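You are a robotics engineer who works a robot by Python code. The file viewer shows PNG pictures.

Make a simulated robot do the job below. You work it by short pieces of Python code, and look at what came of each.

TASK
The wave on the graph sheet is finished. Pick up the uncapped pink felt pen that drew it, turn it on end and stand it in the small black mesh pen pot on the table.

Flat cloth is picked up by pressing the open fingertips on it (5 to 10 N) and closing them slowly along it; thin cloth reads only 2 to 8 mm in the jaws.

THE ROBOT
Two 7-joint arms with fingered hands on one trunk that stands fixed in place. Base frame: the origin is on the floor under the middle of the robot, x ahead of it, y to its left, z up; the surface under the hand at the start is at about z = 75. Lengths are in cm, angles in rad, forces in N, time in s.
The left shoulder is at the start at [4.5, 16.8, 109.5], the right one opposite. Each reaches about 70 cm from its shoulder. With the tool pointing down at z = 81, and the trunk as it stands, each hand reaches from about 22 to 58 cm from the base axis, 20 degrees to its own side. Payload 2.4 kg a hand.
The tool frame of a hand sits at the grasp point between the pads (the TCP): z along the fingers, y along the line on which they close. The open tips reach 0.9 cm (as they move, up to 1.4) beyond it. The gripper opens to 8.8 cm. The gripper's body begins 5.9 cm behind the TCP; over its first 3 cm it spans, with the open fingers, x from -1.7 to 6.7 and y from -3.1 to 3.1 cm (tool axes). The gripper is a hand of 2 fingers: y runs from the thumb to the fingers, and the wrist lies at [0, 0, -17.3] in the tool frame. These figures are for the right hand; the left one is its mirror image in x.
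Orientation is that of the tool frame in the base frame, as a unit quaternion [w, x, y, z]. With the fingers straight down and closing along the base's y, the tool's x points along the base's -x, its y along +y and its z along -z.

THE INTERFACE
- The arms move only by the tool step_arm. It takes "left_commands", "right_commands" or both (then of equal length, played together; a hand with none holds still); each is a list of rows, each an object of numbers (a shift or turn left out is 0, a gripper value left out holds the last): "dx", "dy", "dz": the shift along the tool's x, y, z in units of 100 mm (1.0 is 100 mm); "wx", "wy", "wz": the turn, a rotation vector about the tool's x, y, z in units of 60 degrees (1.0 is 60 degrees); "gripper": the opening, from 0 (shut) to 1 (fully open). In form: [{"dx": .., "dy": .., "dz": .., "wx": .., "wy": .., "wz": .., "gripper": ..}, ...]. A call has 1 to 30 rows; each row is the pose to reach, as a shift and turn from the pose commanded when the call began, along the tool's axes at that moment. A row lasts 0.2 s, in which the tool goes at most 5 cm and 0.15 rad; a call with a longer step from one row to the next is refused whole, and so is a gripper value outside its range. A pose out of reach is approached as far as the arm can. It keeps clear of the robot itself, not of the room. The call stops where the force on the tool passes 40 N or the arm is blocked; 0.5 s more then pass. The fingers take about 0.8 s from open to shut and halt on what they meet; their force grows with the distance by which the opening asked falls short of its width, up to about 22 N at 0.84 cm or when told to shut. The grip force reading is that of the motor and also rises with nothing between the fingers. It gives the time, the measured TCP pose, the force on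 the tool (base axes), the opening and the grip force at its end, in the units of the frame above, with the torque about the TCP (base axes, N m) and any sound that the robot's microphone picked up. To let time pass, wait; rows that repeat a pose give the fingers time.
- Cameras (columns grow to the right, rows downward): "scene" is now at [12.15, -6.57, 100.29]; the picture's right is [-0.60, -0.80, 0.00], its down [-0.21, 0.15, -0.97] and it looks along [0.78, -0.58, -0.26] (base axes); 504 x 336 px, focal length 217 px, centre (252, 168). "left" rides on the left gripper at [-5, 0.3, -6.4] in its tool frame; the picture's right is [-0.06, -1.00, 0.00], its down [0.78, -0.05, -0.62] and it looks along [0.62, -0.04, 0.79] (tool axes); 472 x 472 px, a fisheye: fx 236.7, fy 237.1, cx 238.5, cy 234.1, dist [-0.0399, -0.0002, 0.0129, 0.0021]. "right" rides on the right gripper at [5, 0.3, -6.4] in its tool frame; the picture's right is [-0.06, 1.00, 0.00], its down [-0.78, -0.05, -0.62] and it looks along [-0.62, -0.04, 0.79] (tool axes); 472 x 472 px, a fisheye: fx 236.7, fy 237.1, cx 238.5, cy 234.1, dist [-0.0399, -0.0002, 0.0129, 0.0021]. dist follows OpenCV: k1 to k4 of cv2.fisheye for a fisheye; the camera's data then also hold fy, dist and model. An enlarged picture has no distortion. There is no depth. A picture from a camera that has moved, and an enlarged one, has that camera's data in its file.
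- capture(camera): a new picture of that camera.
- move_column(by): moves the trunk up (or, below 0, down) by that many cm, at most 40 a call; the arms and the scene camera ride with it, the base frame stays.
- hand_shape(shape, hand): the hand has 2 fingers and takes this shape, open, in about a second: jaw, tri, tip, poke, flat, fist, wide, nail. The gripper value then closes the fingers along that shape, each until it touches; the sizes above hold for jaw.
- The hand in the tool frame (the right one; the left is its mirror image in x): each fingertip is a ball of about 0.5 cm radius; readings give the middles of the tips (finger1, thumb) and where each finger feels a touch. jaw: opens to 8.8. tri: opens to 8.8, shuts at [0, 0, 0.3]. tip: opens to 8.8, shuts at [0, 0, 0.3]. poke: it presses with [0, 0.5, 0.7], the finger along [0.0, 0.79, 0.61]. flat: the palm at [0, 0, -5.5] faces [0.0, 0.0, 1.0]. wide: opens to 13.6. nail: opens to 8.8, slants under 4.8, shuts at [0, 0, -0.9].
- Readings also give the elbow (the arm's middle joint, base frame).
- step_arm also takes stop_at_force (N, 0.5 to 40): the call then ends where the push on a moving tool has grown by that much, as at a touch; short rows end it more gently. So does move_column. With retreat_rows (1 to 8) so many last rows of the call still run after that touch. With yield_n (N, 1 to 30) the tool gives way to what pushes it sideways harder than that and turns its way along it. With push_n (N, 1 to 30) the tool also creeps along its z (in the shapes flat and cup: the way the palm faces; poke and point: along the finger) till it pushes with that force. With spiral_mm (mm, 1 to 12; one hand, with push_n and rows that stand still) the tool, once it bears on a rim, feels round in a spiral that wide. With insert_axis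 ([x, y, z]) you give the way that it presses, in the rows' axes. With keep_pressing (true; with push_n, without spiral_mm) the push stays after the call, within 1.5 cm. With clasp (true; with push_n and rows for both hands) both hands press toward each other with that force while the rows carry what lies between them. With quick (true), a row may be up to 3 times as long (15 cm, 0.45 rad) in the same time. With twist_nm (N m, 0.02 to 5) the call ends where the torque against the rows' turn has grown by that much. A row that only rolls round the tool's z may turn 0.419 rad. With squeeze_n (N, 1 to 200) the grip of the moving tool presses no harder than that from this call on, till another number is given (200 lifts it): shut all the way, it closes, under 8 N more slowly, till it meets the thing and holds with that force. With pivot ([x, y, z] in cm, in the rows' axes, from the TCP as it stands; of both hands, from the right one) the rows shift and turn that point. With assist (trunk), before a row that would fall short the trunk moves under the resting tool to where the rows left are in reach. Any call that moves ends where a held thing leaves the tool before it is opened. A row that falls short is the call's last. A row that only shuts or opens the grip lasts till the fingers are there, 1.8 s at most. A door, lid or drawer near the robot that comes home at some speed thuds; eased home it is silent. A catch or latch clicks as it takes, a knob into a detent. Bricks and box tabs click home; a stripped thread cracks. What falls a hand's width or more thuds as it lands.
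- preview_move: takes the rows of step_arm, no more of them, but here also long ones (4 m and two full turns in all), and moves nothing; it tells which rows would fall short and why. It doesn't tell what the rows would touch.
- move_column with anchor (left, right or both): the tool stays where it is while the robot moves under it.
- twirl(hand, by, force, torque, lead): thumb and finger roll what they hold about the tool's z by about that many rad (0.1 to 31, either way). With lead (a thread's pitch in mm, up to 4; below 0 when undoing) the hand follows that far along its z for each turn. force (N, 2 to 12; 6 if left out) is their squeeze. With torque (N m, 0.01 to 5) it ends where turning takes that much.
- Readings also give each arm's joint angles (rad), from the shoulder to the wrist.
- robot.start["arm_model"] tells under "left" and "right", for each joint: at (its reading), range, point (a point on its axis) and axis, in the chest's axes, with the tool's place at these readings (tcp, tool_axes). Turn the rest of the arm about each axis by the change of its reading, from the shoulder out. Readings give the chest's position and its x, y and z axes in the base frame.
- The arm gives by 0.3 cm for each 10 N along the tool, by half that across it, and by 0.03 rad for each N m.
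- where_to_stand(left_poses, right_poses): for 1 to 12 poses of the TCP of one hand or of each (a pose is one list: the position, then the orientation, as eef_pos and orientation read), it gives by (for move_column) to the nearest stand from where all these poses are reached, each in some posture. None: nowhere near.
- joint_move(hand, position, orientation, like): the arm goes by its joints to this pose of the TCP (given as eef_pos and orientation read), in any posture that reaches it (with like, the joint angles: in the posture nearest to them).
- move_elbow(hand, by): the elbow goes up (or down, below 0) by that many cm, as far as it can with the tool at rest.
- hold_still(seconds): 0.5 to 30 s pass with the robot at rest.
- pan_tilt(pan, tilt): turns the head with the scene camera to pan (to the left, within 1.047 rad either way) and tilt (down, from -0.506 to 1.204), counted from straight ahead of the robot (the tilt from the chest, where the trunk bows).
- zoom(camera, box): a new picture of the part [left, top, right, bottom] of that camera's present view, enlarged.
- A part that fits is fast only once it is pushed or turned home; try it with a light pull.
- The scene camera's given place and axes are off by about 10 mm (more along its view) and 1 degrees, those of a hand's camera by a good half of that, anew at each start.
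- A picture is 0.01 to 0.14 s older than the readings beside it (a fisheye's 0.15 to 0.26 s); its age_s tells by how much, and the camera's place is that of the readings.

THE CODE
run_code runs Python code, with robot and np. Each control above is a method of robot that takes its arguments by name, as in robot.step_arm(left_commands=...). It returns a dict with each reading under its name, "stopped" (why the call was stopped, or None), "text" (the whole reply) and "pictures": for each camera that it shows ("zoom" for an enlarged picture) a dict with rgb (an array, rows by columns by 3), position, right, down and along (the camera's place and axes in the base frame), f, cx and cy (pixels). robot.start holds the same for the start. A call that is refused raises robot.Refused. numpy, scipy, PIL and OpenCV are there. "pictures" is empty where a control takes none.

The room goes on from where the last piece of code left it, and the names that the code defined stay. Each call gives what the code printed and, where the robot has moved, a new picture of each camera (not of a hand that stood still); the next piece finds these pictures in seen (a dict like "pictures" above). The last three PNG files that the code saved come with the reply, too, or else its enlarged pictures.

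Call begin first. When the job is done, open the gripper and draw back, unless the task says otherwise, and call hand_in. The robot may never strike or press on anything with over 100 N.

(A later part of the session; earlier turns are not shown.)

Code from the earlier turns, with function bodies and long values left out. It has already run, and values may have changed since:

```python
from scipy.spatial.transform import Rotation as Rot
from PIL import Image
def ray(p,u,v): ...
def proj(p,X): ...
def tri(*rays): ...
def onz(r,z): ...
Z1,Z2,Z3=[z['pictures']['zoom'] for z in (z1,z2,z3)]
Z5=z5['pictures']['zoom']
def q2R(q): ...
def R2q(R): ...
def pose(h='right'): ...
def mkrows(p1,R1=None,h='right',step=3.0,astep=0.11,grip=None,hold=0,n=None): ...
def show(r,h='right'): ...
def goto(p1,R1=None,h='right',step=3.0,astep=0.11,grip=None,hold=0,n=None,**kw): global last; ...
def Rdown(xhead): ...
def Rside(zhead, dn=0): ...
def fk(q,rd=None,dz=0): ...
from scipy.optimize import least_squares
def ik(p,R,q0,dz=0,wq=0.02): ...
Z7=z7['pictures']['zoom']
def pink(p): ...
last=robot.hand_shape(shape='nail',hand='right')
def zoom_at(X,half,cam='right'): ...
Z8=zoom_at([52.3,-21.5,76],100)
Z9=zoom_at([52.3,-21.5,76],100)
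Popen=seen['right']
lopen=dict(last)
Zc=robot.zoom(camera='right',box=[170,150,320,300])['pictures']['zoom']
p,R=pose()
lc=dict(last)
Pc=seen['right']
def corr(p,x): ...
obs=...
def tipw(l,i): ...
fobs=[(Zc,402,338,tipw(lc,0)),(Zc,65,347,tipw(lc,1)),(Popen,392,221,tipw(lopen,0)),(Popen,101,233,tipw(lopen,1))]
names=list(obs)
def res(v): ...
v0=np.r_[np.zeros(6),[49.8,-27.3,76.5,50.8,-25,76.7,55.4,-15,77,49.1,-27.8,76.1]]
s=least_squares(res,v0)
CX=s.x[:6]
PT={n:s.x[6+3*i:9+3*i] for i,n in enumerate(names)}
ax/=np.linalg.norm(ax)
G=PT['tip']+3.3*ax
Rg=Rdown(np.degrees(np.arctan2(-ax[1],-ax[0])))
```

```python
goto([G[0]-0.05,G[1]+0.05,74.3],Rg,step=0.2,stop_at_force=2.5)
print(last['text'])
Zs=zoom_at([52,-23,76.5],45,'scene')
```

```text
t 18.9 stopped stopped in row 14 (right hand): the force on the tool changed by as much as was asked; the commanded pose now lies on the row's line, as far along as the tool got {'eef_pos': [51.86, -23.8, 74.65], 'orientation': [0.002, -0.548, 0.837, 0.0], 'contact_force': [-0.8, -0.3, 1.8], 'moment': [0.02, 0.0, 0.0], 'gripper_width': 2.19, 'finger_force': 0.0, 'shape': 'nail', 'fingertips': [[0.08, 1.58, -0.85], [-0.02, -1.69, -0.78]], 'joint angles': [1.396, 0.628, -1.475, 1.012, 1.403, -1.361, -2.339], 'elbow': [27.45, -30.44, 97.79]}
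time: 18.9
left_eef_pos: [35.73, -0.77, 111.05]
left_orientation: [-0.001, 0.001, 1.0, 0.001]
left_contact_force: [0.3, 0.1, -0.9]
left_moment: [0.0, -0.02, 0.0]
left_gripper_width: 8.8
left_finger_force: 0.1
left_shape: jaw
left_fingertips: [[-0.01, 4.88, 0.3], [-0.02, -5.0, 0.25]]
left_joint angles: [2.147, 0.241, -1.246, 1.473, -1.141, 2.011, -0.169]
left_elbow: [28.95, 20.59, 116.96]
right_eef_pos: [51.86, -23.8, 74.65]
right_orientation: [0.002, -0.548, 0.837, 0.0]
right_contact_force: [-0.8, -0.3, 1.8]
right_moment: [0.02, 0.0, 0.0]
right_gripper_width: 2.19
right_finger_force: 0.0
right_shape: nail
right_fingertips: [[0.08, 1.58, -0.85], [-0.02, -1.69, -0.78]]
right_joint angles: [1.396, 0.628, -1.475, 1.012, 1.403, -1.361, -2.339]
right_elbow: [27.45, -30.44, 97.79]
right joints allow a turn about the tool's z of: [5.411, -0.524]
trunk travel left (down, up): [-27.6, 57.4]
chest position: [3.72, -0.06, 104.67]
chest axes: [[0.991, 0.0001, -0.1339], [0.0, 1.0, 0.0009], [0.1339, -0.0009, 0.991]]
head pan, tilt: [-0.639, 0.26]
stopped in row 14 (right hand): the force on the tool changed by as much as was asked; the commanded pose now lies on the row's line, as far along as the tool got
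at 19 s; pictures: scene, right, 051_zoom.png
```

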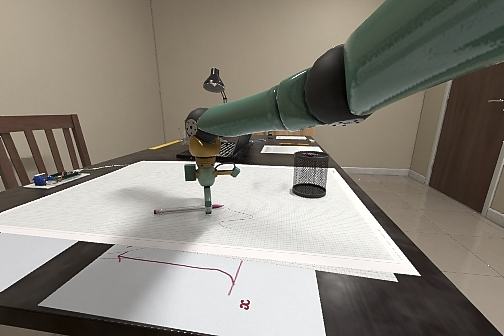

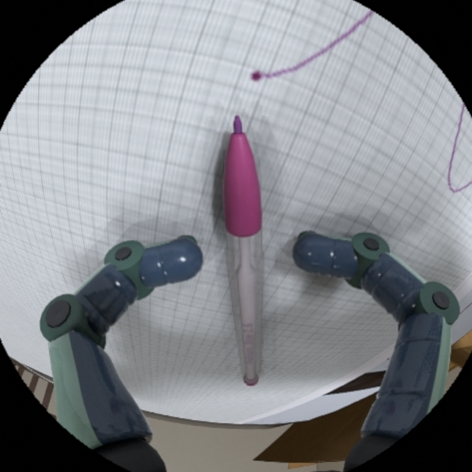

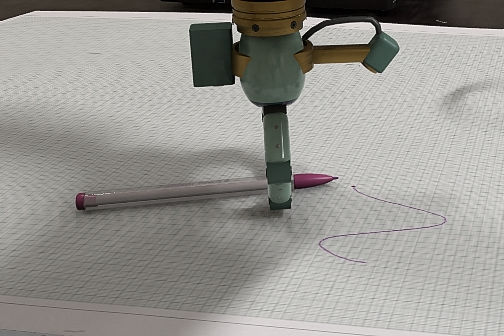

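```python
last=robot.step_arm(right_commands=[{'gripper':0.0}]*6,squeeze_n=6,push_n=3);show(last);print(last['text'][-600:])
Zs=zoom_at([52,-23,76.5],45,'scene')
p,R=pose()
goto(p+[0,0,2.4],R,step=0.8,hold=2)
Zs=zoom_at([52,-23,77.5],45,'scene')
```

```text
t 20.6 stopped None {'eef_pos': [51.77, -23.8, 74.57], 'orientation': [0.003, -0.548, 0.837, -0.001], 'contact_force': [-0.2, -0.1, 2.7], 'mean force': [-0.67, 0.21, 2.8], 'moment': [-0.02, 0.03, 0.01], 'gripper_width': 0.63, 'finger_force': 5.4, 'shape': 'nail', 'fingertips': [[0.07, 0.65, -0.93], [0.0, -0.81, -0.99]], 'touch': [[0.07, 0.49, -0.81], [0.0, -0.6, -0.78]], 'joint angles': [1.395, 0.627, -1.473, 1.009, 1.401, -1.36, -2.34], 'elbow': [27.6, -30.29, 97.63]}
.21, 2.8]
right_moment: [-0.02, 0.03, 0.01]
right_gripper_width: 0.63
right_finger_force: 5.4
right_shape: nail
right_fingertips: [[0.07, 0.65, -0.93], [0.0, -0.81, -0.99]]
right_touch: [[0.07, 0.49, -0.81], [0.0, -0.6, -0.78]]
right_joint angles: [1.395, 0.627, -1.473, 1.009, 1.401, -1.36, -2.34]
right_elbow: [27.6, -30.29, 97.63]
right joints allow a turn about the tool's z of: [5.411, -0.524]
trunk travel left (down, up): [-27.6, 57.4]
chest position: [3.71, -0.04, 104.67]
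chest axes: [[0.991, 0.0001, -0.1338], [-0.0001, 1.0, 0.0007], [0.1338, -0.0007, 0.991]]
head pan, tilt: [-0.639, 0.26]
t 21.9 stopped None {'eef_pos': [51.93, -23.78, 76.95], 'orientation': [0.002, -0.548, 0.837, 0.0], 'contact_force': [-0.1, -0.6, -0.3], 'mean force': [-0.32, -0.26, -0.3], 'moment': [0.01, 0.0, 0.0], 'gripper_width': 0.53, 'finger_force': 5.8, 'shape': 'nail', 'fingertips': [[-0.03, 0.59, -0.93], [0.0, -0.81, -0.99]], 'touch': [[-0.07, 0.25, -0.56], [-0.12, -0.58, -0.73]], 'joint angles': [1.433, 0.651, -1.457, 1.058, 1.407, -1.414, -2.321], 'elbow': [27.79, -31.0, 98.88]}
at 22 s; pictures: scene, right, 055_zoom.png, 058_zoom.png
```

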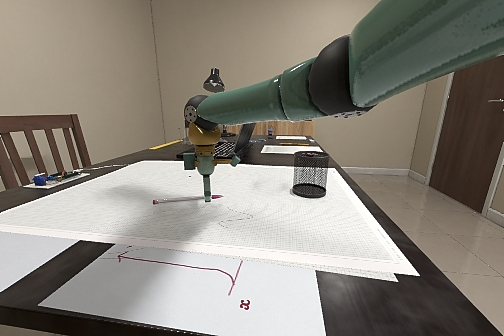

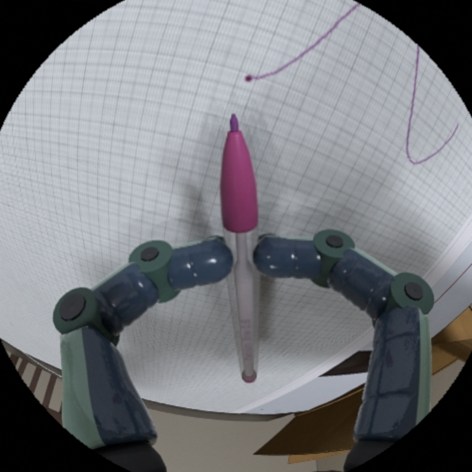

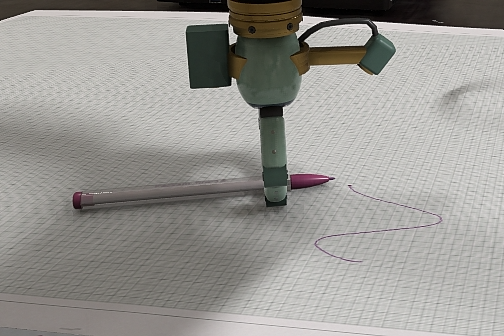

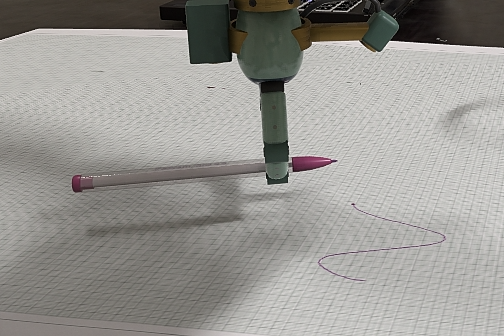

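```python
p,R=pose()
goto([51,-25,93],R,step=1.5,hold=1)
Z5c=corr(Z5,CX)
print('base',onz(ray(Z5c,296,175),75.6))
for z in (84,84.5,85):
    pts=np.array([onz(ray(Z5c,*uv),z) for uv in [(125,290),(336,325),(230,234),(240,382),(160,243),(300,268),(170,355),(305,372)]])[:,:2]
    A=np.c_[2*pts,np.ones(len(pts))];c=np.linalg.lstsq(A,(pts**2).sum(1),rcond=None)[0];print(z,c[:2].round(2),np.sqrt(c[2]+c[:2]@c[:2]).round(2))
def simpath(ws,q):
    p0,R0=pose()
    for p1,R1 in ws:
        w=Rot.from_matrix(R0.T@R1).as_rotvec()
        for t in np.linspace(0,1,7)[1:]:
            P=p0+(np.array(p1)-p0)*t;RR=R0@Rot.from_rotvec(w*t).as_matrix()
            q,e=ik(P,RR,q);f=fk(q)[2];print(q.round(2),round(e,2),f[3].round(0),f[5].round(0))
        p0,R0=np.array(p1,float),R1;print()
simpath([([48,-36,100],Rside(-30)),([45,-48,100],Rside(-30)),([45,-48,86],Rside(-30))],np.array(last['right_joint angles']))
print(robot.preview_move(right_commands=mkrows([48,-36,100],Rside(-30),astep=0.09))['text'])
```

```text
t 24.8 stopped None {'eef_pos': [50.92, -24.89, 93.07], 'orientation': [0.002, -0.548, 0.837, 0.0], 'contact_force': [-0.7, -1.0, -0.3], 'moment': [0.0, 0.0, 0.0], 'gripper_width': 0.52, 'finger_force': 5.8, 'shape': 'nail', 'fingertips': [[-0.03, 0.59, -0.93], [0.0, -0.81, -0.99]], 'touch': [[-0.1, 0.23, -0.59], [-0.12, -0.55, -0.67]], 'joint angles': [1.714, 0.738, -1.365, 1.19, 1.497, -1.768, -2.283], 'elbow': [26.96, -33.01, 105.71]}
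base [ 45.38 -48.27  75.6 ]
84 [ 46.05 -48.66] 4.32
84.5 [ 45.55 -48.32] 4.25
85 [ 45.05 -47.98] 4.18
[ 1.77  0.78 -1.46  1.36  1.3  -1.78 -2.38] 0.0 [ 26. -34. 107.] [ 48. -22. 111.]
[ 1.82  0.85 -1.55  1.58  1.09 -1.78 -2.47] 0.0 [ 25. -35. 107.] [ 45. -21. 110.]
[ 1.85  0.94 -1.65  1.78  0.85 -1.75 -2.57] 0.0 [ 23. -37. 107.] [ 42. -20. 108.]
[ 1.88  1.05 -1.76  1.96  0.56 -1.69 -2.7 ] 0.0 [ 21. -39. 107.] [ 39. -21. 106.]
[ 1.88  1.19 -1.86  2.09  0.22 -1.55 -2.83] 0.0 [ 18. -41. 106.] [ 36. -23. 103.]
[ 1.86  1.35 -1.94  2.13 -0.14 -1.31 -2.94] 0.0 [ 14. -43. 105.] [ 33. -27. 100.]

[ 1.87  1.42 -1.94  2.12 -0.15 -1.23 -2.94] 0.0 [ 12. -43. 105.] [ 33. -29. 100.]
[ 1.87  1.48 -1.94  2.1  -0.17 -1.15 -2.95] 0.0 [ 10. -43. 105.] [ 32. -31. 100.]
[ 1.88  1.53 -1.94  2.07 -0.18 -1.07 -2.95] 0.0 [  9. -44. 104.] [ 32. -33. 100.]
[ 1.88  1.58 -1.93  2.03 -0.19 -0.99 -2.95] 0.0 [  8. -44. 104.] [ 31. -35. 100.]
[ 1.88  1.63 -1.93  1.99 -0.2  -0.91 -2.95] 0.0 [  7. -44. 104.] [ 31. -37. 100.]
[ 1.89  1.66 -1.92  1.95 -0.21 -0.83 -2.94] 0.0 [  6. -44. 104.] [ 30. -39. 100.]

[ 1.85  1.64 -1.98  1.93 -0.31 -0.85 -2.83] 0.0 [  6. -44. 104.] [ 30. -39.  98.]
[ 1.81  1.61 -2.03  1.9  -0.41 -0.88 -2.71] 0.0 [  7. -44. 104.] [ 30. -39.  95.]
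[ 1.76  1.58 -2.08  1.86 -0.49 -0.92 -2.6 ] 0.0 [  8. -44. 104.] [ 30. -39.  93.]
[ 1.71  1.53 -2.12  1.82 -0.55 -0.96 -2.49] 0.0 [  9. -44. 103.] [ 30. -39.  91.]
[ 1.66  1.48 -2.16  1.77 -0.61 -1.01 -2.39] 0.0 [ 10. -43. 103.] [ 30. -39.  88.]
[ 1.59  1.42 -2.19  1.71 -0.64 -1.06 -2.3 ] 0.0 [ 11. -43. 103.] [ 30. -39.  86.]

every row is in reach
right fingertips at the last pose, as now bent (base frame): [[46.8, -36.1, 100.0], [47.5, -34.8, 100.0]]
at 25 s; pictures: scene, right
```

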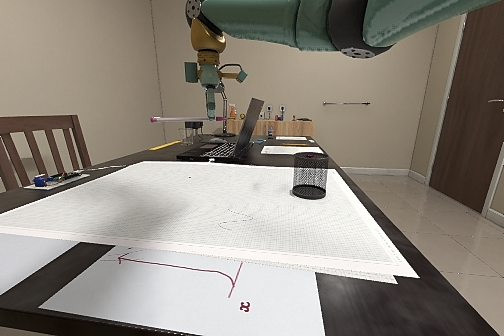

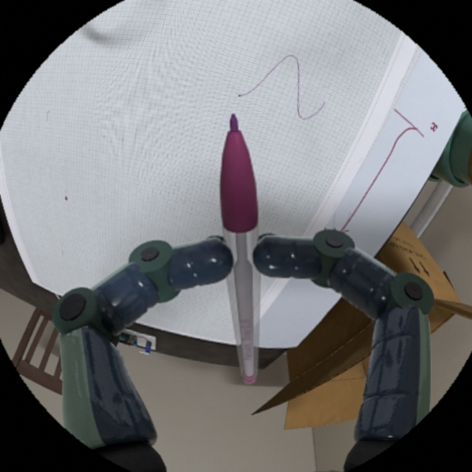

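```python
goto([48,-38,98.5],Rside(-30),astep=0.075,hold=2)
Zs=zoom_at([46,-41,92],75,'scene')
```

```text
t 30.9 stopped None {'eef_pos': [47.89, -38.11, 98.43], 'orientation': [0.183, 0.684, -0.182, 0.682], 'contact_force': [0.4, -0.1, -0.5], 'mean force': [0.11, -0.42, -0.18], 'moment': [-0.01, -0.02, 0.0], 'gripper_width': 0.5, 'finger_force': 6.0, 'shape': 'nail', 'fingertips': [[-0.03, 0.59, -0.93], [0.0, -0.81, -0.99]], 'touch': [[-0.02, 0.31, -0.63], [-0.01, -0.62, -0.66]], 'joint angles': [1.791, 1.403, -1.911, 2.1, -0.194, -1.241, -2.906], 'elbow': [12.27, -43.03, 104.39]}
at 31 s; pictures: scene, right, 065_zoom.png
```

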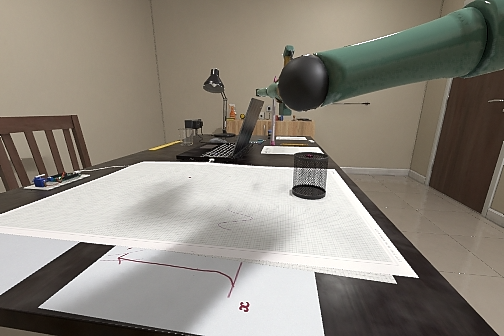

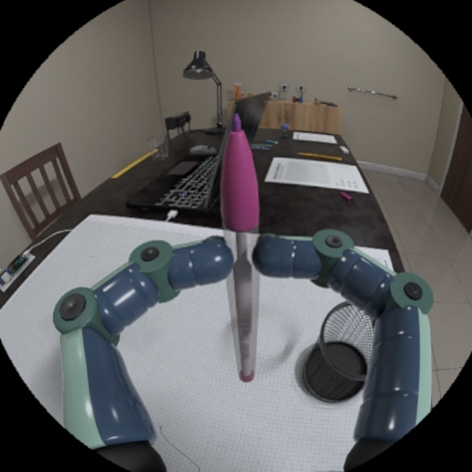

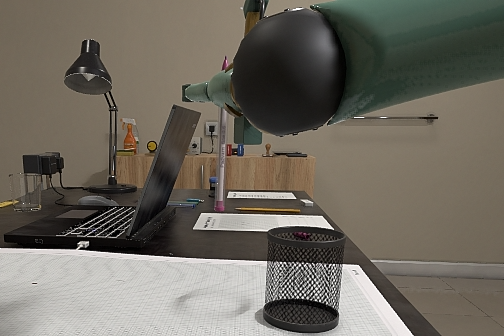

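```python
Rs=Rside(-30)
Pa=seen['right']
goto([45.2,-48.2,97.5],Rs,step=1.5,hold=2)
Za=robot.zoom(camera='right',box=[160,290,330,460])['pictures']['zoom']
Zs=zoom_at([45.4,-48.3,86],50,'scene')
Zl=zoom_at([43,-47,88],60,'left')
```

```text
t 32.8 stopped None {'eef_pos': [45.09, -48.27, 97.64], 'orientation': [0.186, 0.682, -0.184, 0.682], 'contact_force': [0.0, 0.5, -0.1], 'mean force': [0.24, 0.08, 0.0], 'moment': [0.0, 0.02, -0.01], 'gripper_width': 0.5, 'finger_force': 6.1, 'shape': 'nail', 'fingertips': [[-0.03, 0.59, -0.93], [0.0, -0.81, -0.99]], 'touch': [[-0.08, 0.32, -0.54], [0.06, -0.6, -0.59]], 'joint angles': [1.752, 1.646, -1.862, 1.939, -0.297, -0.857, -2.841], 'elbow': [5.91, -43.92, 103.71]}
at 33 s; pictures: scene, right, 068_zoom.png, 070_zoom.png, 072_zoom.png
```

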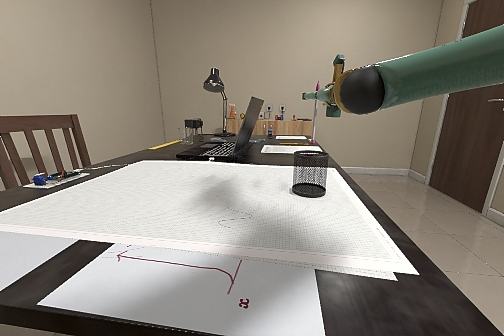

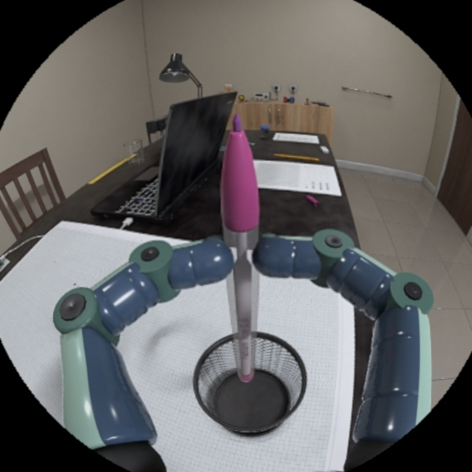

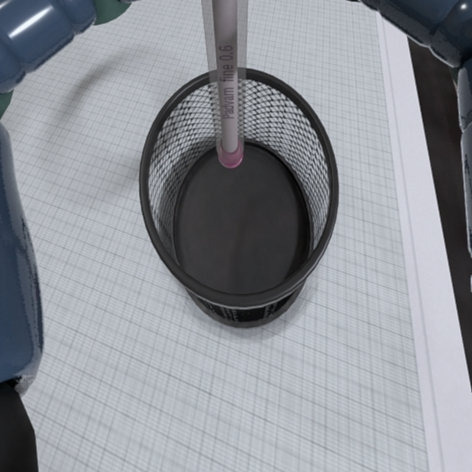

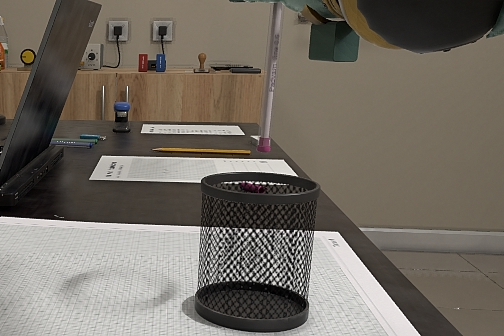

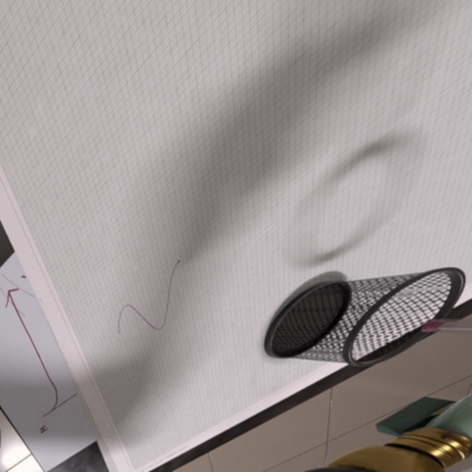

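```python
Zac=corr(Za,CX)
def circ(pts):
    pts=np.array(pts)[:,:2];A=np.c_[2*pts,np.ones(len(pts))];c=np.linalg.lstsq(A,(pts**2).sum(1),rcond=None)[0]
    r=np.sqrt(c[2]+c[:2]@c[:2]);return c[:2].round(2),r.round(2),(np.linalg.norm(pts-c[:2],axis=1)-r).round(2)
for z in (84,84.5,85):
    print(z,circ([onz(ray(Zac,*uv),z) for uv in [(139,185),(339,190),(252,69),(240,303),(160,112),(316,113),(170,270),(312,269)]]))
# box extents from the side view of the grasp
Rl=Rdown(270)
print(robot.preview_move(left_commands=mkrows([44,-8,100],Rl,h='left'))['text'])
```

```text
84 (array([ 45.27, -48.02]), np.float64(4.24), array([ 0.04,  0.02, -0.02, -0.05, -0.02,  0.02,  0.02, -0.01]))
84.5 (array([ 45.14, -47.95]), np.float64(4.12), array([ 0.04,  0.02, -0.02, -0.04, -0.02,  0.02,  0.02, -0.01]))
85 (array([ 45.  , -47.87]), np.float64(4.0), array([ 0.04,  0.03, -0.02, -0.05, -0.02,  0.02,  0.02, -0.01]))
every row is in reach
left fingertips at the last pose, as now bent (base frame): [[39.1, -7.9, 99.7], [49.0, -7.8, 99.7]]
at 33 s; pictures: scene
```

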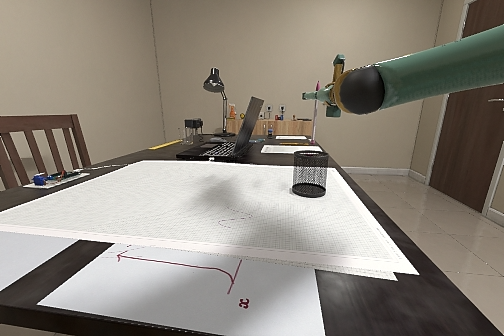

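```python
goto([44,-8,100],Rl,h='left',hold=1)
Zl=zoom_at([42,-46,89],55,'left')
```

```text
t 36.9 stopped None {'eef_pos': [44.01, -7.9, 100.03], 'orientation': [0.0, 0.707, -0.707, -0.002], 'contact_force': [0.0, 0.3, -0.6], 'moment': [0.01, -0.03, -0.02], 'gripper_width': 8.8, 'finger_force': 0.1, 'shape': 'jaw', 'fingertips': [[-0.01, 4.88, 0.3], [-0.02, -5.0, 0.25]], 'joint angles': [2.161, -0.035, -1.801, 1.094, -1.054, 1.58, 1.079], 'elbow': [29.76, 13.24, 116.11]}
at 37 s; pictures: scene, right, left, 078_zoom.png
```

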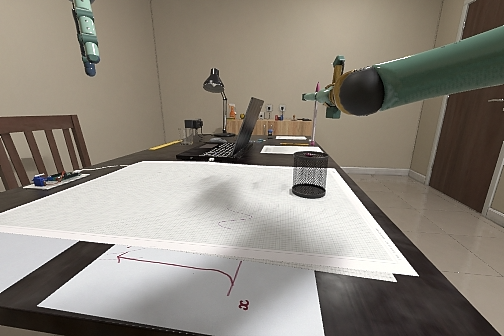

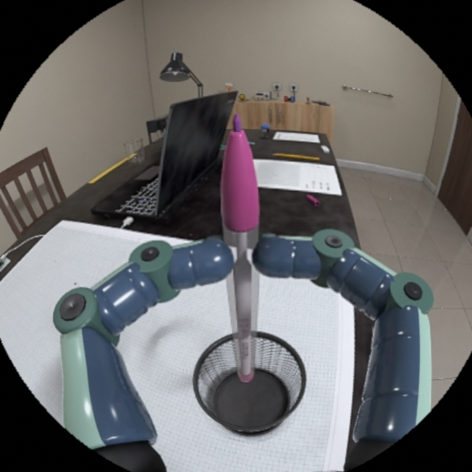

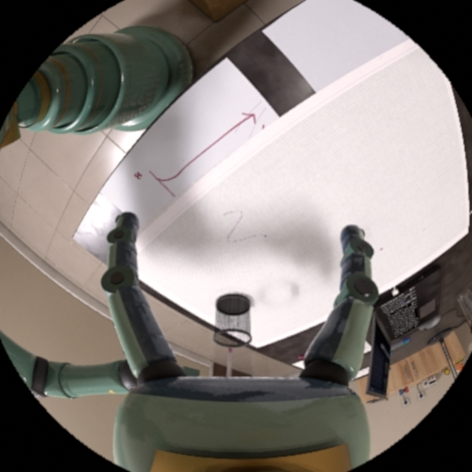

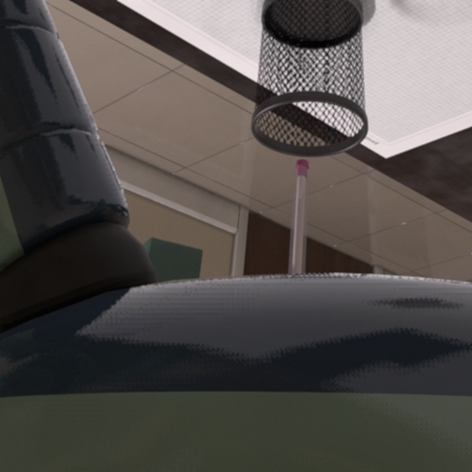

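```python
Rl2=Rl@Rot.from_rotvec([0,np.radians(35),0]).as_matrix()
pv=robot.preview_move(left_commands=mkrows([48,-18,92],Rl2,h='left'))['text'];print(pv)
if 'every row' in pv:
    goto([48,-18,92],Rl2,h='left',hold=1)
    Zl=zoom_at([42,-46,89],70,'left')
    Image.fromarray(Zl['rgb'][::-1,::-1]).save('l.png')
```

```text
every row is in reach
left fingertips at the last pose, as now bent (base frame): [[43.1, -18.1, 91.8], [53.0, -18.1, 91.8]]
t 38.6 stopped None {'eef_pos': [47.83, -17.92, 92.01], 'orientation': [0.212, 0.674, -0.673, 0.216], 'contact_force': [0.0, 0.0, 0.4], 'moment': [0.03, -0.01, 0.0], 'gripper_width': 8.8, 'finger_force': 0.1, 'shape': 'jaw', 'fingertips': [[-0.01, 4.88, 0.3], [-0.02, -5.0, 0.25]], 'joint angles': [1.792, -0.079, -1.665, 0.937, -1.079, 1.03, 0.906], 'elbow': [32.04, 11.83, 106.59]}
at 39 s; pictures: scene, right, left, l.png
```

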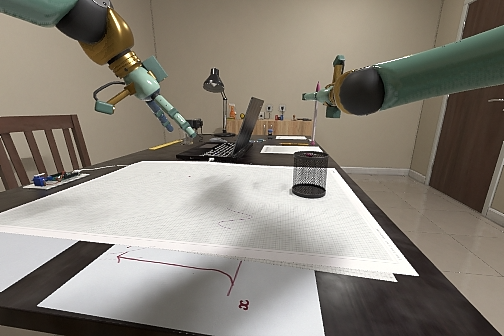

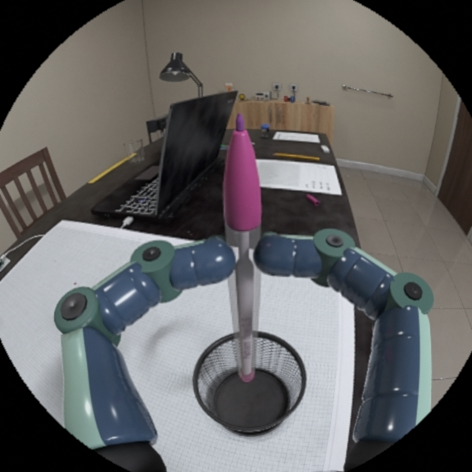

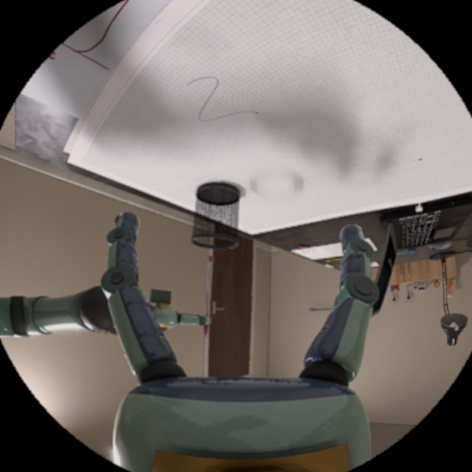

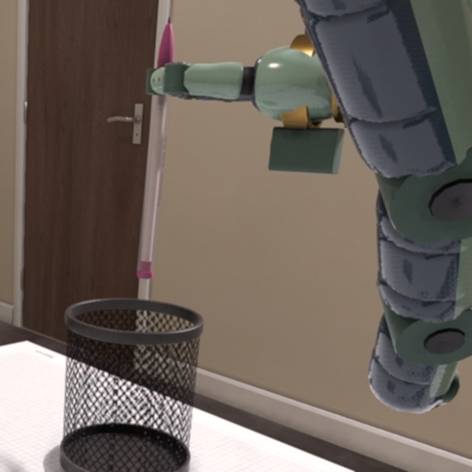

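```python
def views():
    global Zl,Zs
    Zl=zoom_at([43,-47,83],60,'left');Zs=zoom_at([45.2,-48,83],50,'scene')
    Image.fromarray(Zl['rgb'][::-1,::-1]).save('l.png');Image.fromarray(Zs['rgb']).save('s.png')
goto([45.3,-48.05,88.0],Rs,step=0.5,stop_at_force=3,hold=2)
views()
```

```text
t 43.2 stopped None {'eef_pos': [45.44, -47.92, 87.94], 'orientation': [0.186, 0.682, -0.185, 0.682], 'contact_force': [0.7, 0.2, -0.3], 'mean force': [-0.13, -0.17, 0.01], 'moment': [0.02, -0.01, -0.01], 'gripper_width': 0.45, 'finger_force': 5.1, 'shape': 'nail', 'fingertips': [[-0.03, 0.59, -0.93], [0.0, -0.81, -0.99]], 'touch': [[0.08, 0.27, -0.59], [-0.02, -0.55, -0.61]], 'joint angles': [1.524, 1.477, -2.007, 1.775, -0.599, -1.018, -2.421], 'elbow': [9.96, -43.76, 102.24]}
at 43 s; pictures: scene, right, l.png, s.png
```

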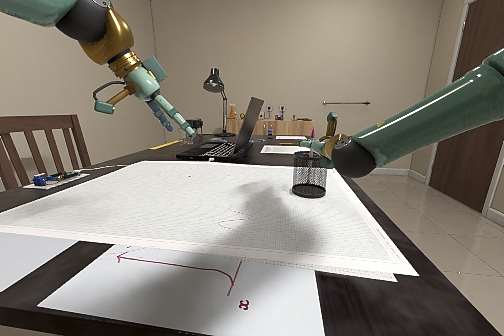

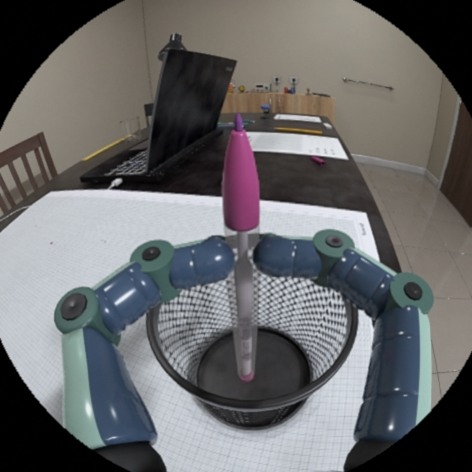

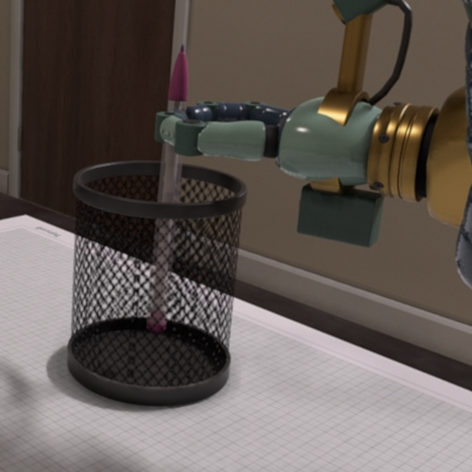

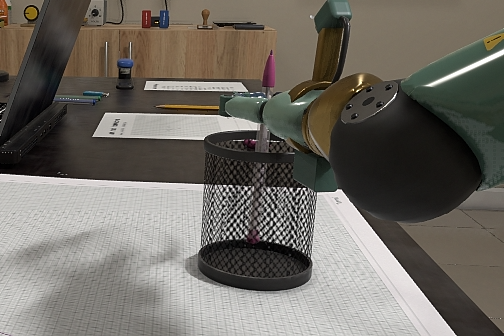

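```python
p,R=pose();bt=np.array([-10.5,0,-0.85]);B=p+R@bt;print(B)
R8=Rside(-30,8)
goto(B-R8@bt,R8,astep=0.025,stop_at_force=3)
p,R=pose()
goto([p[0],p[1],85.2],R8,step=0.12,stop_at_force=1.5)
views()
```

```text
[ 44.70320474 -47.50379712  77.43969487]
t 44.8 stopped None {'eef_pos': [46.72, -48.74, 87.67], 'orientation': [0.166, 0.729, -0.193, 0.635], 'contact_force': [-0.4, -0.2, 0.1], 'moment': [-0.01, 0.01, 0.02], 'gripper_width': 0.45, 'finger_force': 6.0, 'shape': 'nail', 'fingertips': [[-0.03, 0.59, -0.93], [0.0, -0.81, -0.99]], 'touch': [[0.03, 0.37, -0.58], [-0.01, -0.59, -0.6]], 'joint angles': [1.574, 1.484, -1.969, 1.735, -0.417, -0.836, -2.559], 'elbow': [9.86, -43.61, 102.88]}
t 49.1 stopped stopped in row 19 (right hand): the force on the tool changed by as much as was asked; the commanded pose now lies on the row's line, as far along as the tool got {'eef_pos': [46.61, -48.63, 85.75], 'orientation': [0.168, 0.729, -0.197, 0.633], 'contact_force': [0.2, 0.1, -0.5], 'moment': [0.0, 0.0, -0.02], 'gripper_width': 0.45, 'finger_force': 6.3, 'shape': 'nail', 'fingertips': [[-0.03, 0.59, -0.93], [0.02, -0.84, -0.92]], 'touch': [[-0.04, 0.31, -0.61], [0.07, -0.46, -0.57]], 'joint angles': [1.522, 1.445, -1.984, 1.698, -0.463, -0.871, -2.48], 'elbow': [11.05, -43.67, 102.18]}
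at 49 s; pictures: scene, right, l.png, s.png
```

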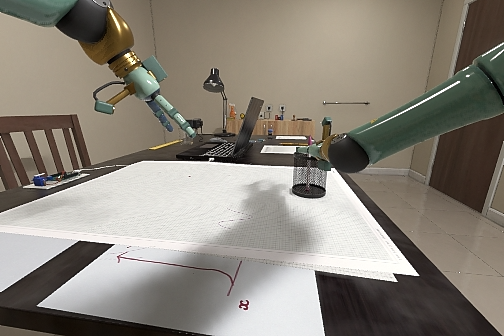

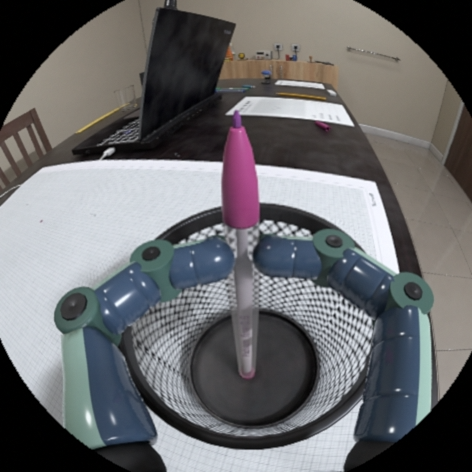

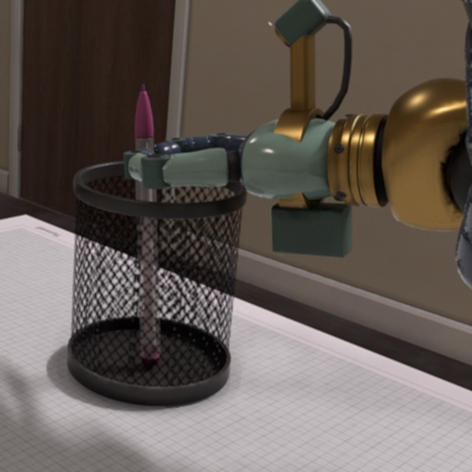

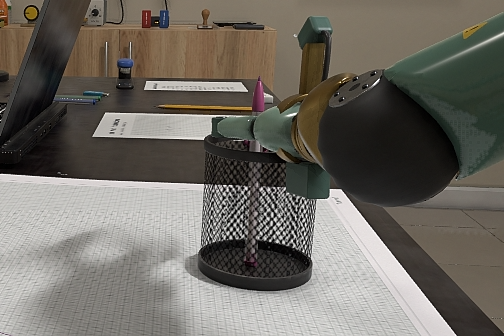

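```python
rows=[{'gripper':float(g)} for g in np.linspace(0.07,0.28,10)]+[{'gripper':0.28}]*4
last=robot.step_arm(right_commands=rows);show(last);print(last['text'][-250:])
views()
```

```text
t 52.5 stopped None {'eef_pos': [46.61, -48.62, 85.76], 'orientation': [0.167, 0.729, -0.195, 0.634], 'contact_force': [1.4, -1.3, 0.8], 'mean force': [0.04, -0.03, 0.07], 'moment': [-0.02, -0.02, 0.01], 'gripper_width': 2.4, 'finger_force': 0.1, 'shape': 'nail', 'fingertips': [[-0.02, 1.86, -0.91], [-0.07, -1.73, -0.85]], 'joint angles': [1.522, 1.445, -1.984, 1.698, -0.463, -0.871, -2.48], 'elbow': [11.05, -43.67, 102.18]}
llow a turn about the tool's z of: [5.585, -0.524]
trunk travel left (down, up): [-27.6, 57.4]
chest position: [3.57, -0.15, 104.73]
chest axes: [[0.9911, 0.0003, -0.1332], [0.0, 1.0, 0.0021], [0.1332, -0.0021, 0.9911]]
head pan, tilt: [-0.639, 0.26]
at 53 s; pictures: scene, right, l.png, s.png
```

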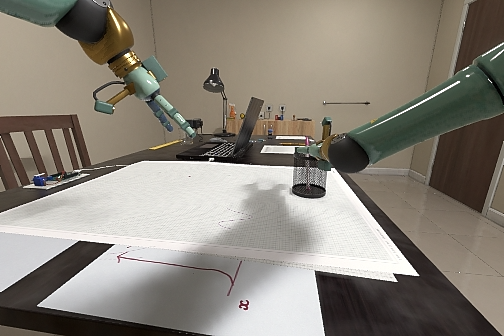

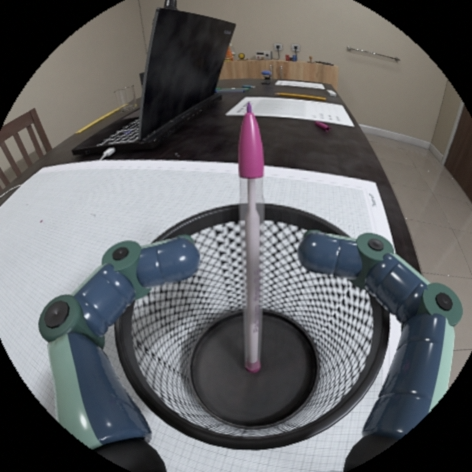

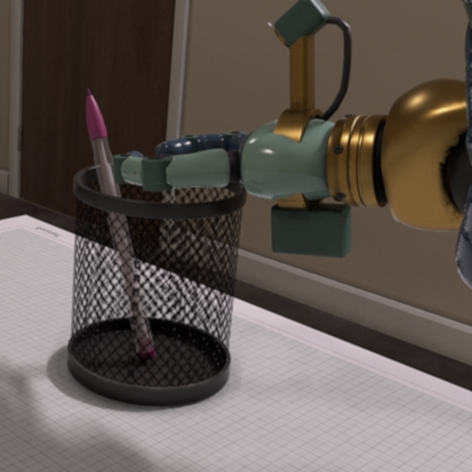

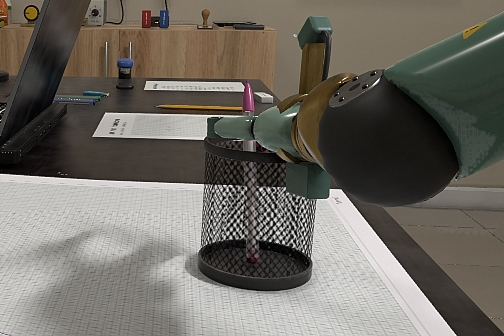

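```python
p,R=pose();back=np.array([-np.cos(np.radians(30)),np.sin(np.radians(30)),0])
goto(p+back*2+[0,0,4],R8,step=0.6,stop_at_force=4)
p,R=pose()
goto(p+back*7+[0,0,4],R8,step=1.5,grip=1.0,hold=3)
last=robot.hold_still(seconds=5)
views()
goto([42,-5,101],Rl2,h='left')
last=robot.hold_still(seconds=3)
Ze=zoom_at([45.2,-48,83],50,'right');Image.fromarray(Ze['rgb']).save('r.png')
for uv,n in [([45.2,-48,84.4],'rim')]:print(proj(corr(Ze,CX),uv))
```

```text
t 54.6 stopped None {'eef_pos': [44.94, -47.6, 89.66], 'orientation': [0.174, 0.729, -0.198, 0.632], 'contact_force': [0.6, 0.9, -0.2], 'moment': [0.0, 0.02, 0.03], 'gripper_width': 2.4, 'finger_force': 0.1, 'shape': 'nail', 'fingertips': [[-0.02, 1.86, -0.91], [-0.07, -1.73, -0.85]], 'joint angles': [1.587, 1.567, -1.916, 1.88, -0.337, -0.887, -2.691], 'elbow': [7.65, -43.96, 103.22]}
t 56.5 stopped None {'eef_pos': [38.7, -44.17, 93.68], 'orientation': [0.171, 0.73, -0.194, 0.633], 'contact_force': [-0.9, 0.0, -0.4], 'mean force': [-0.25, 0.18, -0.02], 'moment': [0.0, -0.01, -0.03], 'gripper_width': 8.8, 'finger_force': 0.1, 'shape': 'nail', 'fingertips': [[0.04, 4.88, 0.35], [-0.05, -4.97, 0.3]], 'joint angles': [1.585, 1.815, -1.824, 2.251, -0.251, -0.976, -2.875], 'elbow': [1.38, -43.78, 104.27]}
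t 63.2 stopped None {'eef_pos': [42.02, -4.92, 101.03], 'orientation': [0.211, 0.675, -0.673, 0.214], 'contact_force': [0.1, 0.0, 0.2], 'moment': [0.01, 0.03, -0.02], 'gripper_width': 8.8, 'finger_force': 0.1, 'shape': 'jaw', 'fingertips': [[-0.01, 4.88, 0.3], [-0.02, -5.0, 0.25]], 'joint angles': [2.014, 0.48, -1.604, 1.634, -1.035, 1.1, 1.115], 'elbow': [29.14, 26.73, 112.0]}
[257.40440705 194.79279493]
at 66 s; pictures: scene, right, left, l.png, s.png, r.png
```

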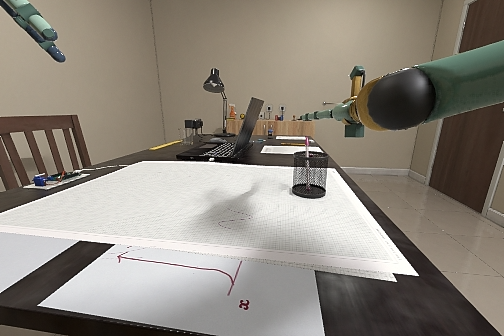

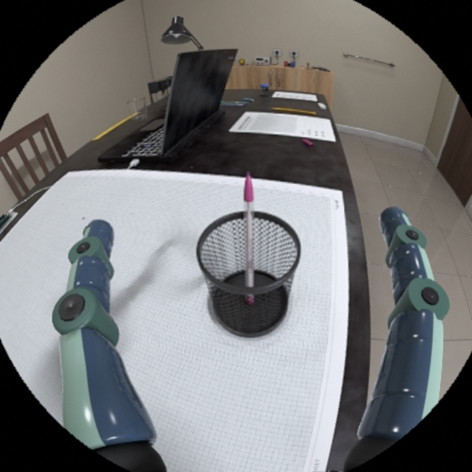

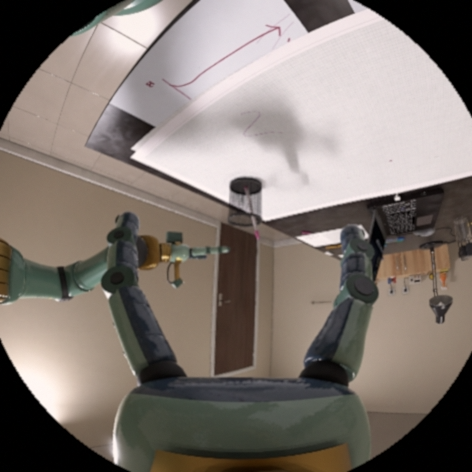

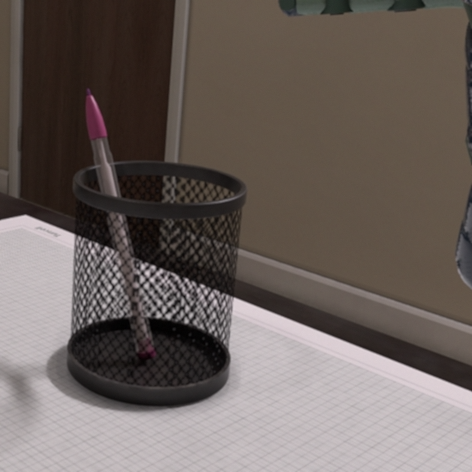

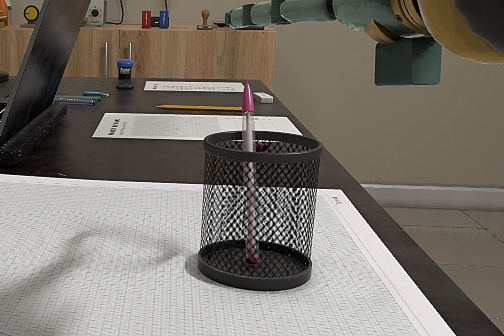

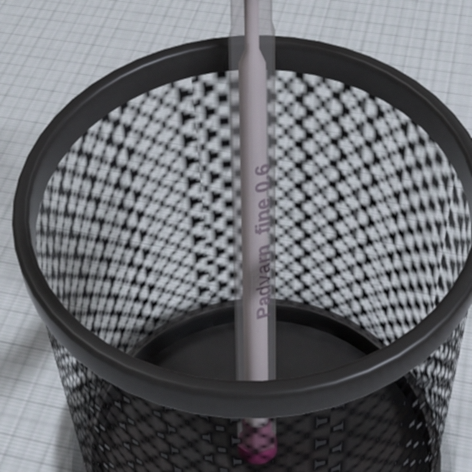

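Request:
hand_in()

```text
Handed in.
```

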